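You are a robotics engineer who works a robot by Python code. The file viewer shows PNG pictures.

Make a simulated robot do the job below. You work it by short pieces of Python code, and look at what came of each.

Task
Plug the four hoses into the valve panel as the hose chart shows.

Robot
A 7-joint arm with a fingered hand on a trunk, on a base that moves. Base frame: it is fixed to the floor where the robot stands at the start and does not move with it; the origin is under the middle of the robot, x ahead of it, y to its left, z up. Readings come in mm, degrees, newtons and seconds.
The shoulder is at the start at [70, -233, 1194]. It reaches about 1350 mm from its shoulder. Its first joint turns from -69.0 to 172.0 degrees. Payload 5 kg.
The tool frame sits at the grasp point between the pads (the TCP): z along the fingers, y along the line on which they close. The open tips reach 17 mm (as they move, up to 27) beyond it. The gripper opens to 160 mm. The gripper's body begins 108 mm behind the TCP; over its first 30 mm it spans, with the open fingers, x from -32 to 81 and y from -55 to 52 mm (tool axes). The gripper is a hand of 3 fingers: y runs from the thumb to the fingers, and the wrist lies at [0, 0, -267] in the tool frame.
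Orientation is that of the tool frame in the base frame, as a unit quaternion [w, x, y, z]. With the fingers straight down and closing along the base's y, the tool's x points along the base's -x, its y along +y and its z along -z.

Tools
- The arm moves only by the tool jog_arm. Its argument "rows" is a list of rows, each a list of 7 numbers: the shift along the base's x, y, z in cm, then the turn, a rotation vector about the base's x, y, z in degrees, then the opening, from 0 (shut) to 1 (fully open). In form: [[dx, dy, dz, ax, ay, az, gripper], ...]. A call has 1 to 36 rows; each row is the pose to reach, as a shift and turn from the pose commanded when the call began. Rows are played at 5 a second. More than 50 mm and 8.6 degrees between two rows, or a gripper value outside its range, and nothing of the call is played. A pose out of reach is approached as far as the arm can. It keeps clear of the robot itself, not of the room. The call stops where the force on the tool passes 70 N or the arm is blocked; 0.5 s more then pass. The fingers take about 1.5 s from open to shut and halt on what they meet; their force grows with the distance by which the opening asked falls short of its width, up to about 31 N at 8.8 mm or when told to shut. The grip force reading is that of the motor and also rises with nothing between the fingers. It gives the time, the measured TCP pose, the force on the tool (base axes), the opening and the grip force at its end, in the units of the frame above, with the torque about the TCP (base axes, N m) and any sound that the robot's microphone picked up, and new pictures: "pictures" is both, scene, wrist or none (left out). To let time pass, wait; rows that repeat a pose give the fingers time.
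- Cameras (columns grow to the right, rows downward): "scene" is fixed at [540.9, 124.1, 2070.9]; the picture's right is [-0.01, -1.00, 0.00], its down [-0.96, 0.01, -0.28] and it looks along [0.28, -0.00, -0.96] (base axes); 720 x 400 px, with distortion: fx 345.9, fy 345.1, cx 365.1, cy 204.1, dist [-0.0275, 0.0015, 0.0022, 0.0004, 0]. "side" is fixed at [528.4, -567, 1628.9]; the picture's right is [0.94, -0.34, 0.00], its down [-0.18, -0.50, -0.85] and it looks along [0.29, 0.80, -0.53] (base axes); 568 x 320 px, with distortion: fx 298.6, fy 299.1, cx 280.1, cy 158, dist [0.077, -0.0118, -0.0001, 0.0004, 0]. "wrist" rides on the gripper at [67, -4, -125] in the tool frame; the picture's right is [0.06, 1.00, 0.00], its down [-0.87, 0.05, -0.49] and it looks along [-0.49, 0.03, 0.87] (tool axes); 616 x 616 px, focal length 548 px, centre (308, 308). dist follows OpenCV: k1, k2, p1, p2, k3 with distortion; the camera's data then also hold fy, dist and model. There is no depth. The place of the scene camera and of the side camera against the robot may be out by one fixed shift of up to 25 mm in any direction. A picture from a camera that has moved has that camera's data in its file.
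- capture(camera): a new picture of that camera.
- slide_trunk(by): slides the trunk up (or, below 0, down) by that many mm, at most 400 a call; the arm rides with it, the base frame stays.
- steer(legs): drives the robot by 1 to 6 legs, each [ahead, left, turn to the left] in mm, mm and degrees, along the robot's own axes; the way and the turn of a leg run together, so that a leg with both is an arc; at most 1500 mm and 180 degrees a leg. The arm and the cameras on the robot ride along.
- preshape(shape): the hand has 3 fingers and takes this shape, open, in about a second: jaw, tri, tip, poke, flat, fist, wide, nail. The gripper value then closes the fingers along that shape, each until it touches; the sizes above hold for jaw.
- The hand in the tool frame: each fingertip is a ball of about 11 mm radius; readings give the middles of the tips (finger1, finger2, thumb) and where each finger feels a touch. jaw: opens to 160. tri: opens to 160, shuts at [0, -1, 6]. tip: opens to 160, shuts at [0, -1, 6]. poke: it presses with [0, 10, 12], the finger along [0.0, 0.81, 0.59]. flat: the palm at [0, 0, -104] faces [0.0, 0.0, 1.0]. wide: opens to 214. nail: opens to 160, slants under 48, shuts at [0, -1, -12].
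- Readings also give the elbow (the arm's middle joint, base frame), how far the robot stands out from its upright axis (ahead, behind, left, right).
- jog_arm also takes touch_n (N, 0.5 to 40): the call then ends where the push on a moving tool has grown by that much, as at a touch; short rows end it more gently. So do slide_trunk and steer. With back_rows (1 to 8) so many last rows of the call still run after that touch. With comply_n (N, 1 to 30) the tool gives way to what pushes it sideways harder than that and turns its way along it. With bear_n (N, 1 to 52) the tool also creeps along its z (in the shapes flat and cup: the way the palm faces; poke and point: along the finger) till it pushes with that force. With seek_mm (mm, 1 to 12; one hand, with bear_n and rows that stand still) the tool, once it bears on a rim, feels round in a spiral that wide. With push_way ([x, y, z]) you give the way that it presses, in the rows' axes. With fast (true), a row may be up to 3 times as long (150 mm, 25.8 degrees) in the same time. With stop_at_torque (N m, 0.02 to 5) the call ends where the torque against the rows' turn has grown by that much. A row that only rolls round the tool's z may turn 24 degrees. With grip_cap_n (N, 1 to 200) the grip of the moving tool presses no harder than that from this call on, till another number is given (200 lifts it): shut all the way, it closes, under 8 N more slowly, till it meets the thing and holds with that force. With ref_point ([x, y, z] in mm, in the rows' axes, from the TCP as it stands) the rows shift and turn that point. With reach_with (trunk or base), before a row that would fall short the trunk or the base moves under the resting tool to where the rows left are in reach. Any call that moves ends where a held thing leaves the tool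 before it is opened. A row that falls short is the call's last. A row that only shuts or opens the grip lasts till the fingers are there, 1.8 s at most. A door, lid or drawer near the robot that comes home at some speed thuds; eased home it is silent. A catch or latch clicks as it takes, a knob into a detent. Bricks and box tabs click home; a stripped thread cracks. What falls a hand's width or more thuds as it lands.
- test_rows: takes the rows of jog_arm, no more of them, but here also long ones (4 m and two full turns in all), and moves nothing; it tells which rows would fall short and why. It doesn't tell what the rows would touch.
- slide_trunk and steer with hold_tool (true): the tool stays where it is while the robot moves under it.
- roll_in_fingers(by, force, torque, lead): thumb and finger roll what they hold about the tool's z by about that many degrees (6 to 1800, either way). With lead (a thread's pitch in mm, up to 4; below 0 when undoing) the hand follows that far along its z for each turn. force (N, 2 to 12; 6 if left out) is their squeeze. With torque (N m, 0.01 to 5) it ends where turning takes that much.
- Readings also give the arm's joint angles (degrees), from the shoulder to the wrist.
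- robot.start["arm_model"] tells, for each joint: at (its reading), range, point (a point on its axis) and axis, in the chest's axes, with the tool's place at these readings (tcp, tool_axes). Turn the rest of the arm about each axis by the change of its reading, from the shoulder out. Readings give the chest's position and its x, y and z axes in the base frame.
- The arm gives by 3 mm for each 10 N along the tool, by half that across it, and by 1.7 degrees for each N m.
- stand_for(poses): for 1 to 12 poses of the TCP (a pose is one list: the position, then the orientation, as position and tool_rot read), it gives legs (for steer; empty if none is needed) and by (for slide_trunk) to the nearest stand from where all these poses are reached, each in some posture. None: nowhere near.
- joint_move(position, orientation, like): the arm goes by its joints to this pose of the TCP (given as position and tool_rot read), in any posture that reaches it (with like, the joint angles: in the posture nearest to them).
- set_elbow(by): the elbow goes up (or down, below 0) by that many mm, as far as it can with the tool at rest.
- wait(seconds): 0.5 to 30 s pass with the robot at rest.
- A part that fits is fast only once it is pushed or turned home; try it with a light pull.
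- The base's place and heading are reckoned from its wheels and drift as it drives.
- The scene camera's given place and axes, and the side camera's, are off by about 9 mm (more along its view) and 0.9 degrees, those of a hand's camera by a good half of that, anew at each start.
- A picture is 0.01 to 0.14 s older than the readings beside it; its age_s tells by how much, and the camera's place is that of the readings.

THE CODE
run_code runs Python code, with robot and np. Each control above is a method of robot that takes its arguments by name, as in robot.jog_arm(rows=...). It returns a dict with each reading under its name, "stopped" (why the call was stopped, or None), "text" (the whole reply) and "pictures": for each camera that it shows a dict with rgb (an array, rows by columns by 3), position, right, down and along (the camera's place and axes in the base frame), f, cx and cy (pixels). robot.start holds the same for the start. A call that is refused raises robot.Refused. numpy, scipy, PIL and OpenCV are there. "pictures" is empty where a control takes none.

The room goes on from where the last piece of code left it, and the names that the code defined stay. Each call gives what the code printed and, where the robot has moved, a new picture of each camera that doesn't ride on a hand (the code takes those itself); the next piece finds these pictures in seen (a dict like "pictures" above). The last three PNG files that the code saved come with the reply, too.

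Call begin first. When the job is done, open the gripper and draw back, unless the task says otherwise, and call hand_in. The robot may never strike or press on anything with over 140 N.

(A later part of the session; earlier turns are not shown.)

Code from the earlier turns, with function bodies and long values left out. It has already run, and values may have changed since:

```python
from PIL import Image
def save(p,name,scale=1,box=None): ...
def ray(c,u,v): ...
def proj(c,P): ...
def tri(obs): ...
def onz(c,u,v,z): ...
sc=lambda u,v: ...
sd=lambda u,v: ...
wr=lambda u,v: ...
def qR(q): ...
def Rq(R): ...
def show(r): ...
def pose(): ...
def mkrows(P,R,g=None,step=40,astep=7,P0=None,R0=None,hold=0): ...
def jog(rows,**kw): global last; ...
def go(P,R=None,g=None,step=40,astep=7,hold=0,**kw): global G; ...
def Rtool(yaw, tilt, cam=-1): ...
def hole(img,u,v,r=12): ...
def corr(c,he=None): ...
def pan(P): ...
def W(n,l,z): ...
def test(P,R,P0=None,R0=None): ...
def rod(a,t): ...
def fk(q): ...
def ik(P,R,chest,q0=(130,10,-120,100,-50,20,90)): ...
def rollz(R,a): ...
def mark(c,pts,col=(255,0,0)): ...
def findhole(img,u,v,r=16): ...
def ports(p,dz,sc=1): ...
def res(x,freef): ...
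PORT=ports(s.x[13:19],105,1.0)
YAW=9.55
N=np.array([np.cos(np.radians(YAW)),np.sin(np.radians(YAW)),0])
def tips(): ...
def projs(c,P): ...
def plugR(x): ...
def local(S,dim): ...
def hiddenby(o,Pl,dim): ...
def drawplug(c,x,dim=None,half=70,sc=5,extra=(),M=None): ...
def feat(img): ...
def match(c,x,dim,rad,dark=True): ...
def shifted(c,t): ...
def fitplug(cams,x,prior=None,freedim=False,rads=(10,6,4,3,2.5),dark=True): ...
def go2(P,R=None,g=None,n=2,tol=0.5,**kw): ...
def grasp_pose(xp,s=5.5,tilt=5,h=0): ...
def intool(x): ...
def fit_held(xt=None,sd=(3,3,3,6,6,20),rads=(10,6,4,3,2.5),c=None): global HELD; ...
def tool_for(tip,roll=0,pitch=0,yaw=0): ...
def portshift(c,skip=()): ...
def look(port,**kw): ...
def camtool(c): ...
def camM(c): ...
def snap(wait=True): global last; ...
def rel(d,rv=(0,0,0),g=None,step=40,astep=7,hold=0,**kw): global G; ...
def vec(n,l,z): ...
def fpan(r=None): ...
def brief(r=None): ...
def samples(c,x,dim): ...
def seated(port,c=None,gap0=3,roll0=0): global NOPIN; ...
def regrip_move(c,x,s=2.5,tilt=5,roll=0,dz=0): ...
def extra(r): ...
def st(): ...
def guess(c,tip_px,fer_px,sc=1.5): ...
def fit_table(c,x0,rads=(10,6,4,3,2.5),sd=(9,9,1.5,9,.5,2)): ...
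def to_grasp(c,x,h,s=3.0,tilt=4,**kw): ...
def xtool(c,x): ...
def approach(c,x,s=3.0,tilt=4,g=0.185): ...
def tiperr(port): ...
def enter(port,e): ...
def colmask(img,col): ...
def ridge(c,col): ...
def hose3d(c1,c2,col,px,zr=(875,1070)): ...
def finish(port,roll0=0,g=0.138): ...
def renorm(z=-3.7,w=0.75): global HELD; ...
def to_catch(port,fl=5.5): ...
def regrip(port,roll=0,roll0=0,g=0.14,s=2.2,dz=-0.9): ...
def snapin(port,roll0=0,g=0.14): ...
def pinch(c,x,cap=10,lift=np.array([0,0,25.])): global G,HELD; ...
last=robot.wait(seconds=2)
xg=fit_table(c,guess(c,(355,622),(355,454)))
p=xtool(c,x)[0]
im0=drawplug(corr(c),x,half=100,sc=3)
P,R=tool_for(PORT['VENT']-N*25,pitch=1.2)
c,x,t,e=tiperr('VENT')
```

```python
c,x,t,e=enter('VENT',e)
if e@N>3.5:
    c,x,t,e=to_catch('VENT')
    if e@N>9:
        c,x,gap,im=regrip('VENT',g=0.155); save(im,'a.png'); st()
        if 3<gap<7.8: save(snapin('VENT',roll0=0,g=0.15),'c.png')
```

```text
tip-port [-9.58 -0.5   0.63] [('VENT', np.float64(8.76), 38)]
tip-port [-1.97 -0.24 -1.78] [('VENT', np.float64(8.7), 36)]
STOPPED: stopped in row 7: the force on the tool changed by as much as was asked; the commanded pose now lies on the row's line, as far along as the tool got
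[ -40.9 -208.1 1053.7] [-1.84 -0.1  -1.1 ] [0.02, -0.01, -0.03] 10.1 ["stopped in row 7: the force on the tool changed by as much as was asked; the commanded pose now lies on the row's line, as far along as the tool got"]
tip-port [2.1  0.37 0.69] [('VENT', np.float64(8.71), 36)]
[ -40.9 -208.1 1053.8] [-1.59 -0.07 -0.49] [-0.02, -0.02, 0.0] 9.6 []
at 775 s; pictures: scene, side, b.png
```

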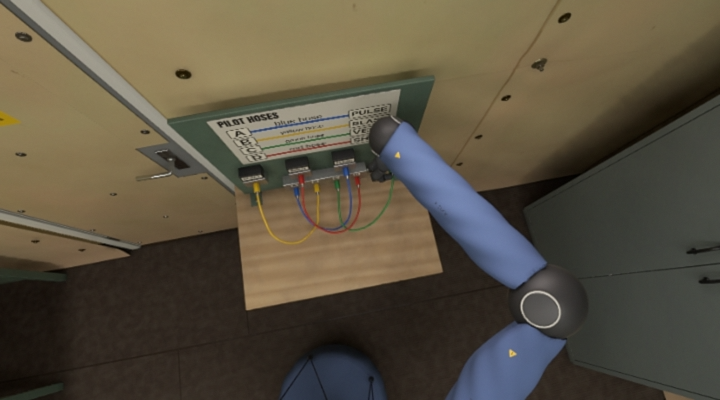

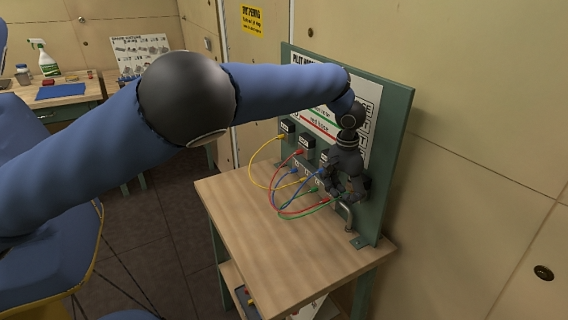

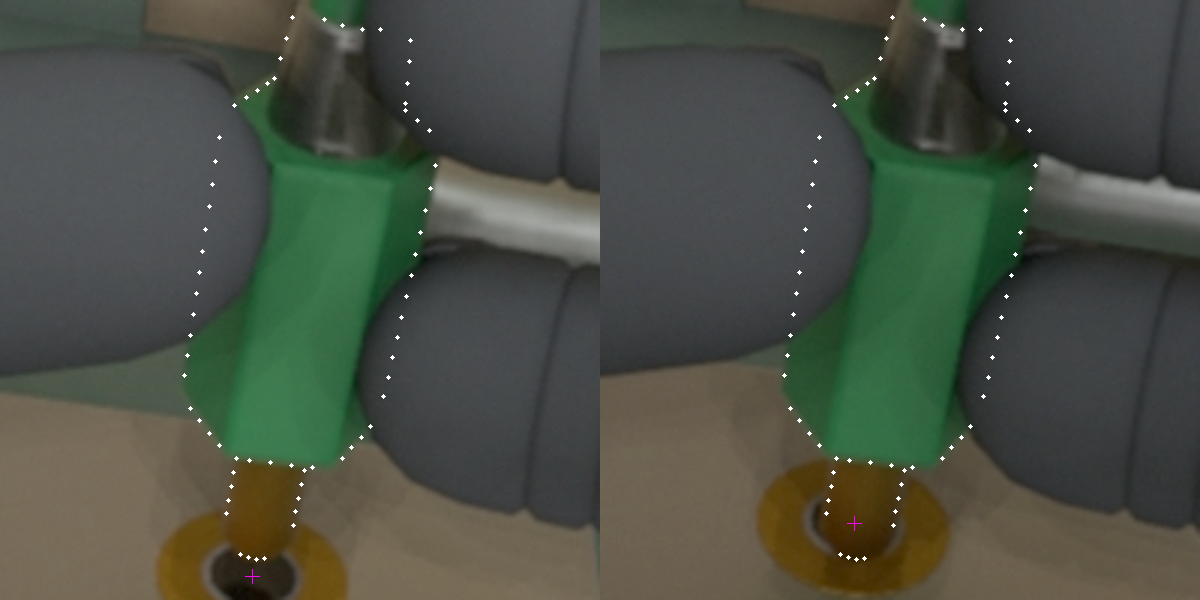

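```python
r=rel(vec(-0.5,-0.45,-1.0),step=.6,hold=2); st()
r=rel(vec(3.5,0,0),step=.7,touch_n=3,hold=1); st()
c,x,t,e=tiperr('VENT'); save(drawplug(corr(c),x,half=100,sc=4,extra=[PORT['VENT']+t]),'b.png'); st()
if e@N>4:
    c,x,t,e=to_catch('VENT')
    if e@N>9:
        c,x,gap,im=regrip('VENT',g=0.155); save(im,'a.png'); st()
        if 3<gap<7.8: save(snapin('VENT',roll0=0,g=0.15),'c.png')
```

```text
[ -40.3 -208.5 1053.8] [-0.28  0.38 -0.2 ] [0.02, -0.07, 0.0] 10.3 []
[ -37.8 -209.1 1053.9] [-1.38  0.23 -2.2 ] [-0.01, 0.08, -0.05] 10.3 []
tip-port [ 4.79 -0.4   0.43] [('VENT', np.float64(8.76), 33)]
[ -37.8 -209.1 1053.9] [-1.15  0.04 -2.18] [-0.02, 0.02, -0.02] 9.9 []
[ -37.2 -208.8 1055.3] [-2.21 -0.66 -2.54] [0.0, 0.05, -0.03] 10.4 []
[ -35.7 -208.3 1053.4] [-3.86 -0.98 -1.81] [0.0, 0.0, -0.08] 10.0 []
[ -34.  -208.3 1053.2] [-3.12 -0.52 -1.34] [0.0, 0.0, -0.04] 10.0 []
[ -32.5 -208.1 1053.6] [-3.3  -0.64 -1.53] [0.01, 0.0, -0.04] 10.1 []
[ -31.6 -209.3 1053.7] [-3.96 -0.95 -1.3 ] [0.03, 0.04, -0.06] 9.7 []
[ -30.9 -208.1 1053.1] [-6.81 -0.27 -1.24] [0.0, 0.0, -0.03] 9.5 []
tip-port [12.51 -0.31  0.17] [('VENT', np.float64(8.8), 26)]
[ -31.  -208.4 1053.5] [ 0.66 -0.21 -1.94] [0.0, 0.0, -0.06] 10.2 []
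tip-port [12.27 -0.56  0.76] [('VENT', np.float64(8.84), 24)]
VENT GAP 5.64 yaw,pitch,roll [-1.85  0.87 -7.3 ] n 36 0.33 [('VENT', np.float64(8.66), 27)]
[ 0.01  1.3  -9.38] [ 1.16 -3.36 -6.3 ]
VENT GAP 5.73 yaw,pitch,roll [-1.32  1.21  7.84] n 33 0.35 [('VENT', np.float64(8.73), 25)]
[-0.95  0.04 -0.43] [ 0.06 -0.21 -0.49]
[ -30.9 -207.5 1044.9] [ 0.38  0.44 -0.3 ] [0.01, -0.01, 0.05] 0.2 []
pos [ -30.9 -207.7 1045. ] Fnlz [-0.14  0.29  0.24] w 9.7 gf 5.7 touch [[11.5, 2.2, -10.3], [-14.8, 7.2, -10.3], [-0.1, -10.2, -10.5]] []
pos [ -31.  -207.5 1044.9] Fnlz [-0.87 -0.82 -0.01] w 8.4 gf 19.9 touch [[11.0, 2.9, -12.3], [-15.2, 6.7, -10.5], [-0.1, -9.6, -10.8]] []
[ -30.8 -207.2 1045.2] [-4.45 -1.4  -0.46] [0.03, -0.08, -0.03] 27.9 []
[ -30.5 -207.1 1044.9] [-8.48 -1.11  0.54] [0.01, -0.09, -0.06] 28.2 []
[ -30.  -208.2 1044.2] [-11.2   -1.25   0.77] [0.03, -0.12, -0.07] 27.9 []
[ -29.7 -207.  1044.2] [-14.46  -1.     1.21] [0.04, -0.16, -0.11] 27.3 []
[ -29.4 -207.  1044.2] [-16.31  -0.75   1.6 ] [0.01, -0.18, -0.08] 27.6 []
[ -26.4 -209.  1045.3] [-13.19  -0.7    1.8 ] [-0.02, -0.14, -0.02] 28.0 []
[ -25.2 -208.  1044. ] [-12.42  -1.26   1.88] [0.04, -0.15, -0.03] 28.0 ['heard: snap']
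[ -25.  -208.1 1044.1] [-16.48  -1.11   2.14] [0.02, -0.16, -0.04] 27.7 []
VENT GAP 2.1 yaw,pitch,roll [0.59 0.48 0.52] n 22 0.32 [('D', np.float64(7.05), 16)]
[ -25.7 -207.7 1044.3] [-2.01 -2.46  1.99] [0.02, 0.0, -0.04] 28.1 []
[ -25.2 -207.9 1045.2] [ 2.11 -2.15  1.52] [-0.02, 0.02, -0.01] 27.6 []
[ -25.4 -207.8 1045.3] [ 6.21 -1.87  1.19] [0.0, 0.09, -0.01] 28.0 []
[ -25.1 -208.  1044.7] [ 0.18 -0.2   0.65] [-0.02, 0.01, 0.0] 0.0 []
VENT GAP 1.2 yaw,pitch,roll [ -1.36   1.01 -10.  ] n 33 0.27 []
at 809 s; pictures: scene, side, b.png, a.png, c.png
```

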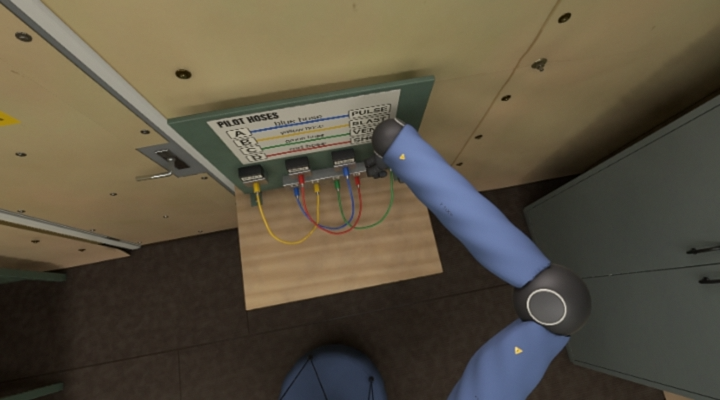

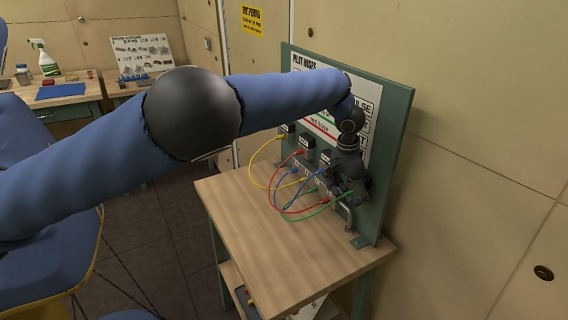

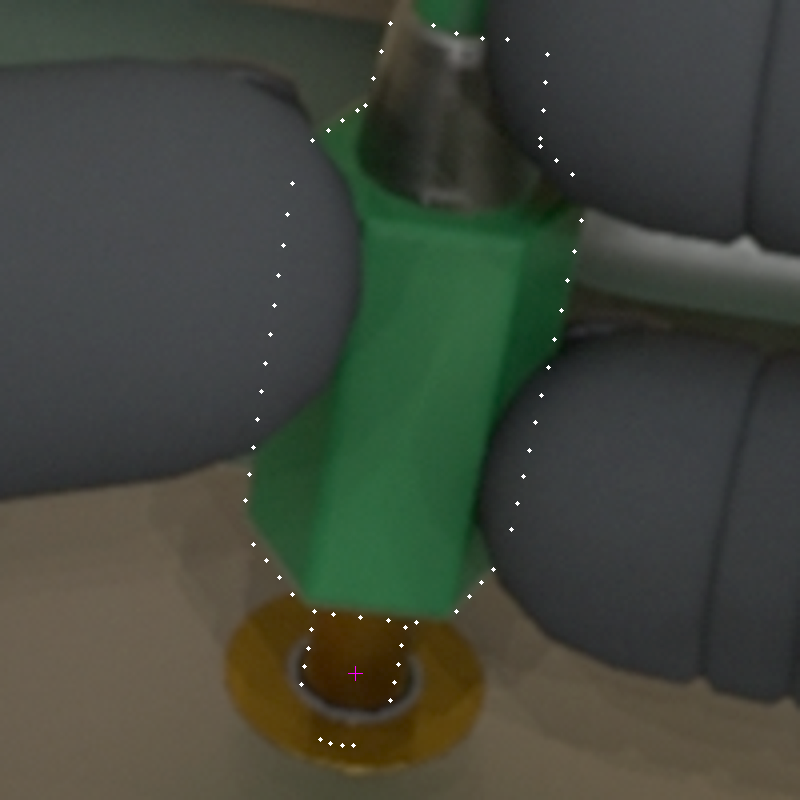

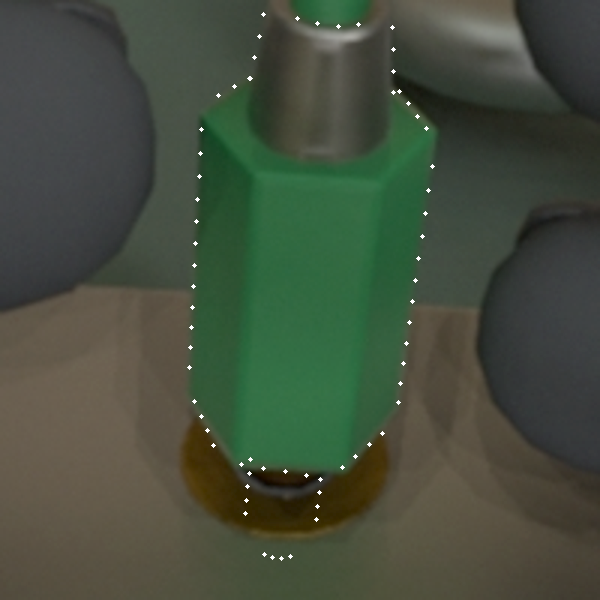

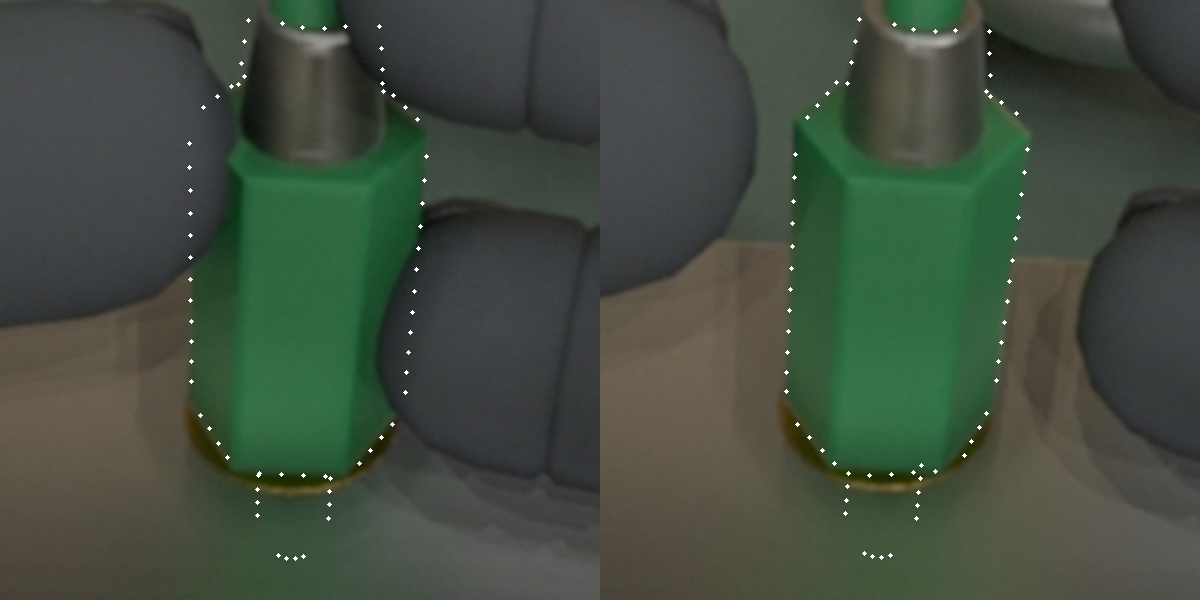

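```python
r=rel(vec(-8,0,35),step=8,touch_n=5); st()
r=go(W(-130,-200,1130),Rtool(YAW,4))
r=go(W(-140,-190,1125),Rtool(YAW,8),g=1.0,hold=4)
fin=[]
for P,R in [(W(-105,-120,1110),Rtool(YAW,5)),(W(-105,130,1110),Rtool(YAW,5)),(W(-380,0,1150),Rtool(YAW,50))]:
    r=go(P,R,step=30); fin.append(snap())
def up(c,s=1.5): return np.array(Image.fromarray((255*(c['rgb'][::-1,::-1]/255.)**0.7).astype(np.uint8)).resize((int(616*s),)*2,Image.BICUBIC))
save(up(fin[0],1.8),'a.png');save(up(fin[1],1.8),'b.png');save(up(fin[2],1.8),'c.png')
```

```text
[ -33.  -206.9 1080.6] [ 0.48 -0.79  0.4 ] [0.01, 0.0, -0.03] 0.0 []
  off by [64.89 45.   -9.9 ] 11.6 deg
at 821 s; pictures: scene, side, a.png, b.png, c.png
```

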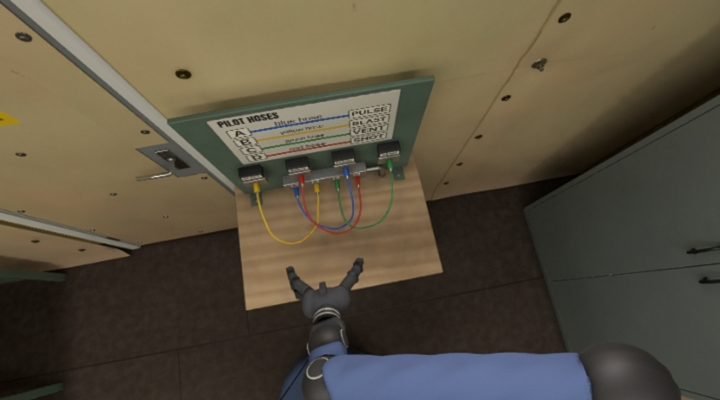

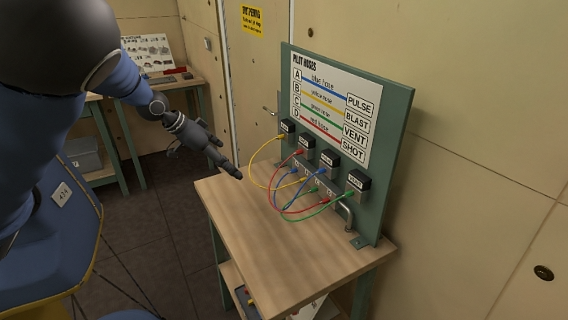

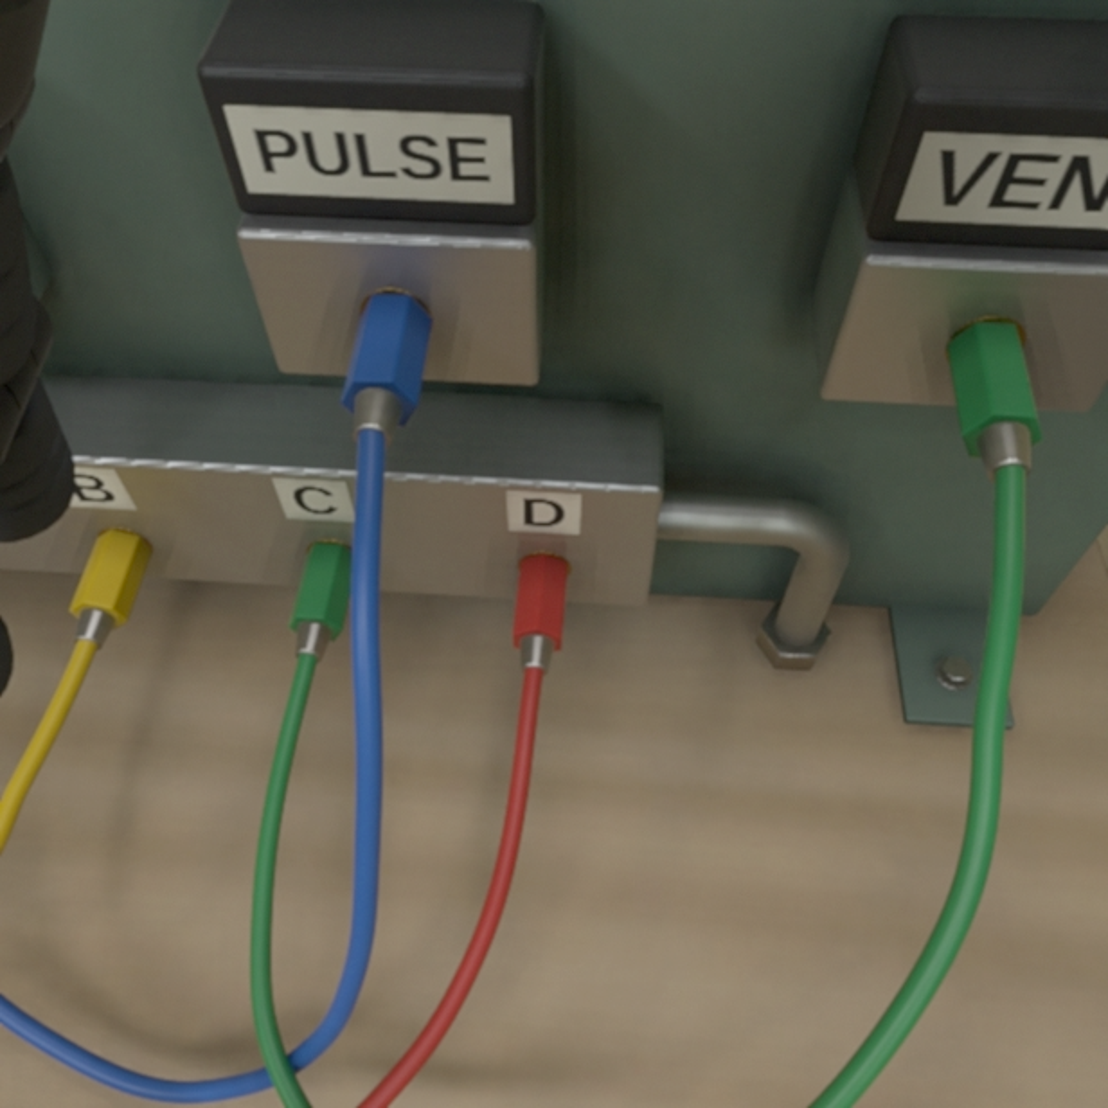

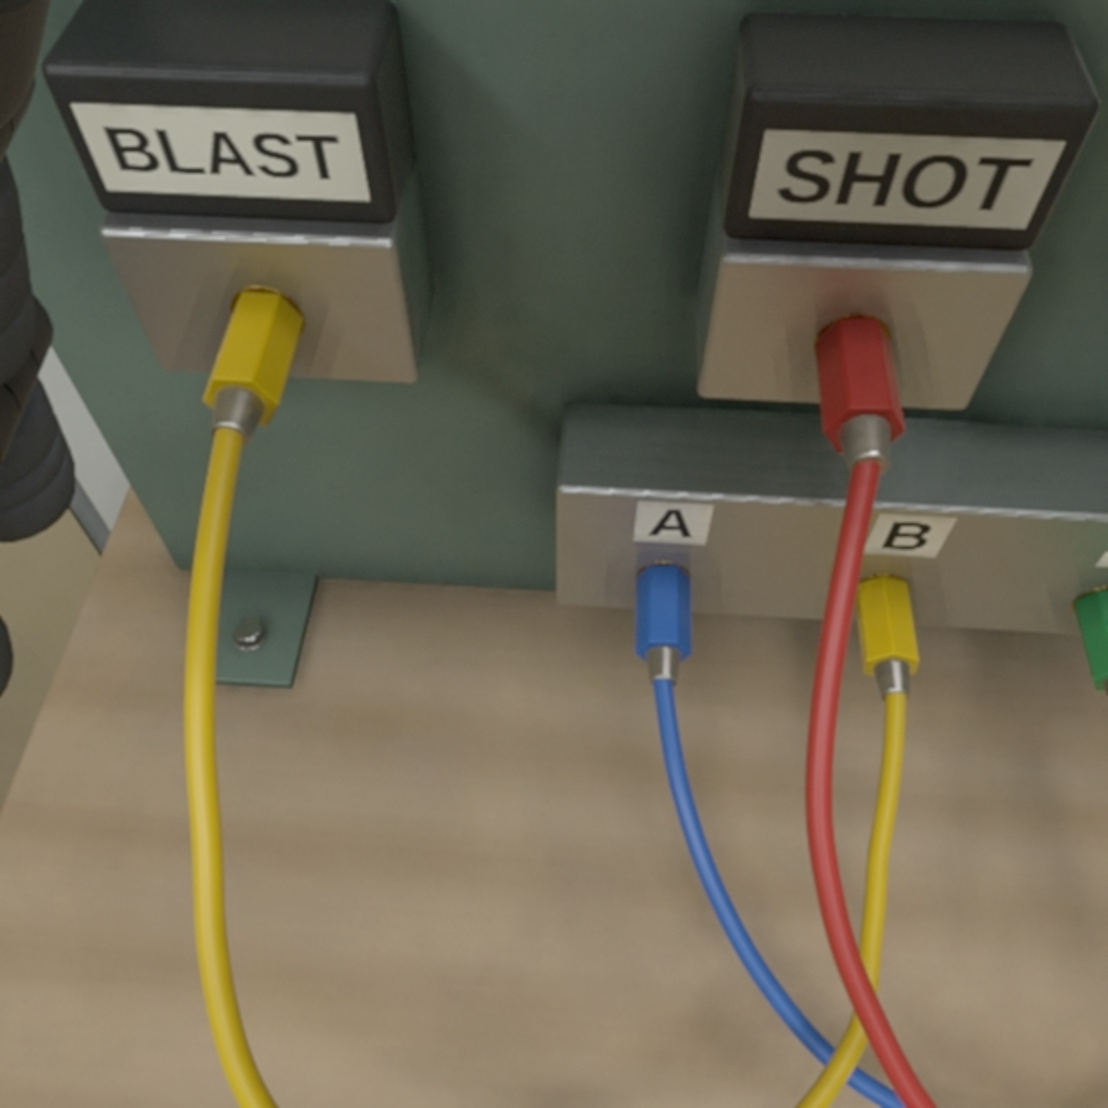

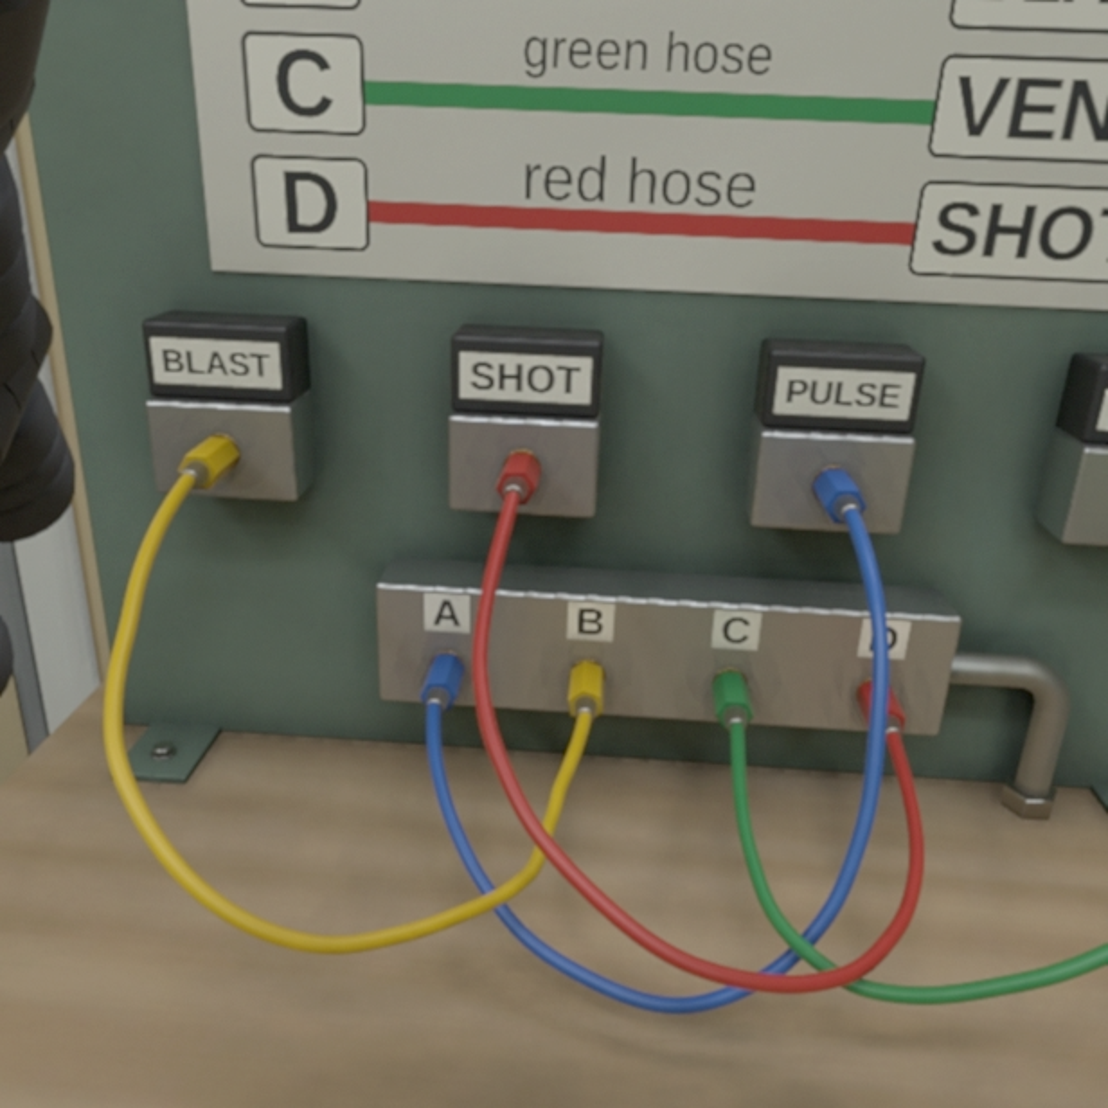

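```python
P=W(-300,0,1230); R=Rtool(YAW,15); print(test(P,R))
r=go(P,R,g=1.0,step=25); last=robot.wait(seconds=5); print(last['text'])
save(up(snap(),1.5),'a.png')
```

```text
every row is in reach

time: 827.6
position: [635.8, 186.1, 1229.7]
tool_rot: [0.131, -0.08, 0.988, 0.009]
force: [0.1, -0.2, 0.1]
mean force: [0.05, -0.02, 0.09]
wrist_torque: [-0.01, 0.02, 0.03]
grip_width: 160.3
grasp_force: 0.0
shape: nail
fingertips: [[15.0, 90.5, 6.9], [-15.8, 91.1, 6.8], [0.0, -92.4, 4.8]]
joint angles: [146.2, 33.6, -107.8, 123.7, -73.3, 31.4, 80.8]
elbow: [378.8, -232.3, 1595.4]
trunk travel left (down, up): [-587.0, 353.0]
robot x, y, heading: [33.2, 281.7, -0.1]
stands out: [634.0, 280.0, 280.0, 608.0]
chest position: [37.0, 279.9, 1196.2]
chest axes: [[1.0, -0.0031, -0.0033], [0.0032, 1.0, 0.0034], [0.0033, -0.0034, 1.0]]
at 828 s; pictures: scene, side, a.png
```

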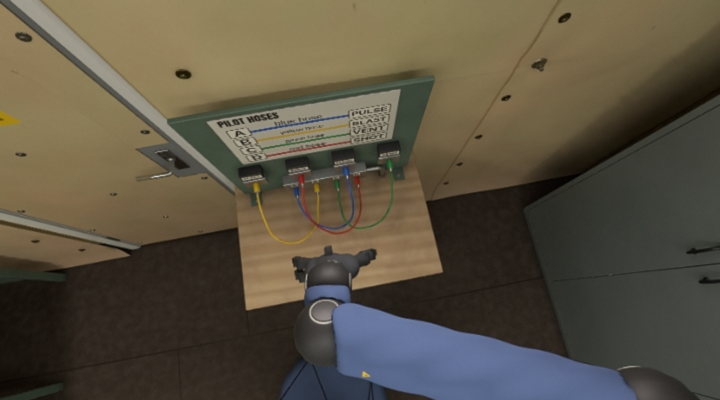

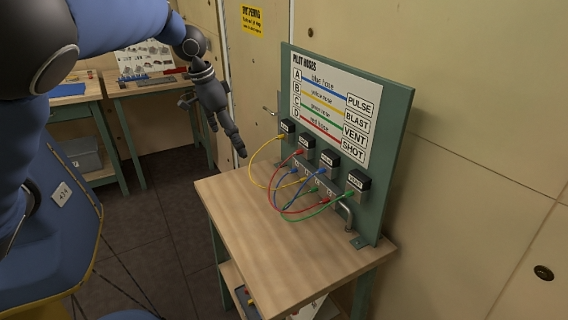

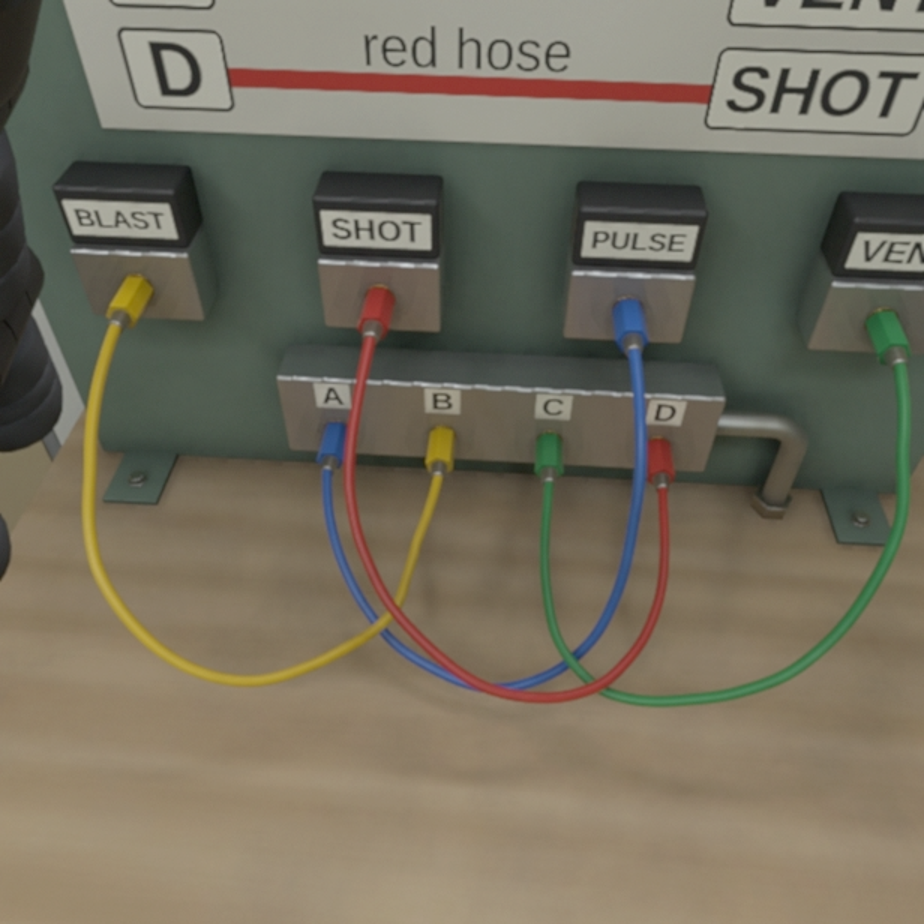

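Request:
hand_in()

```text
Handed in.
```

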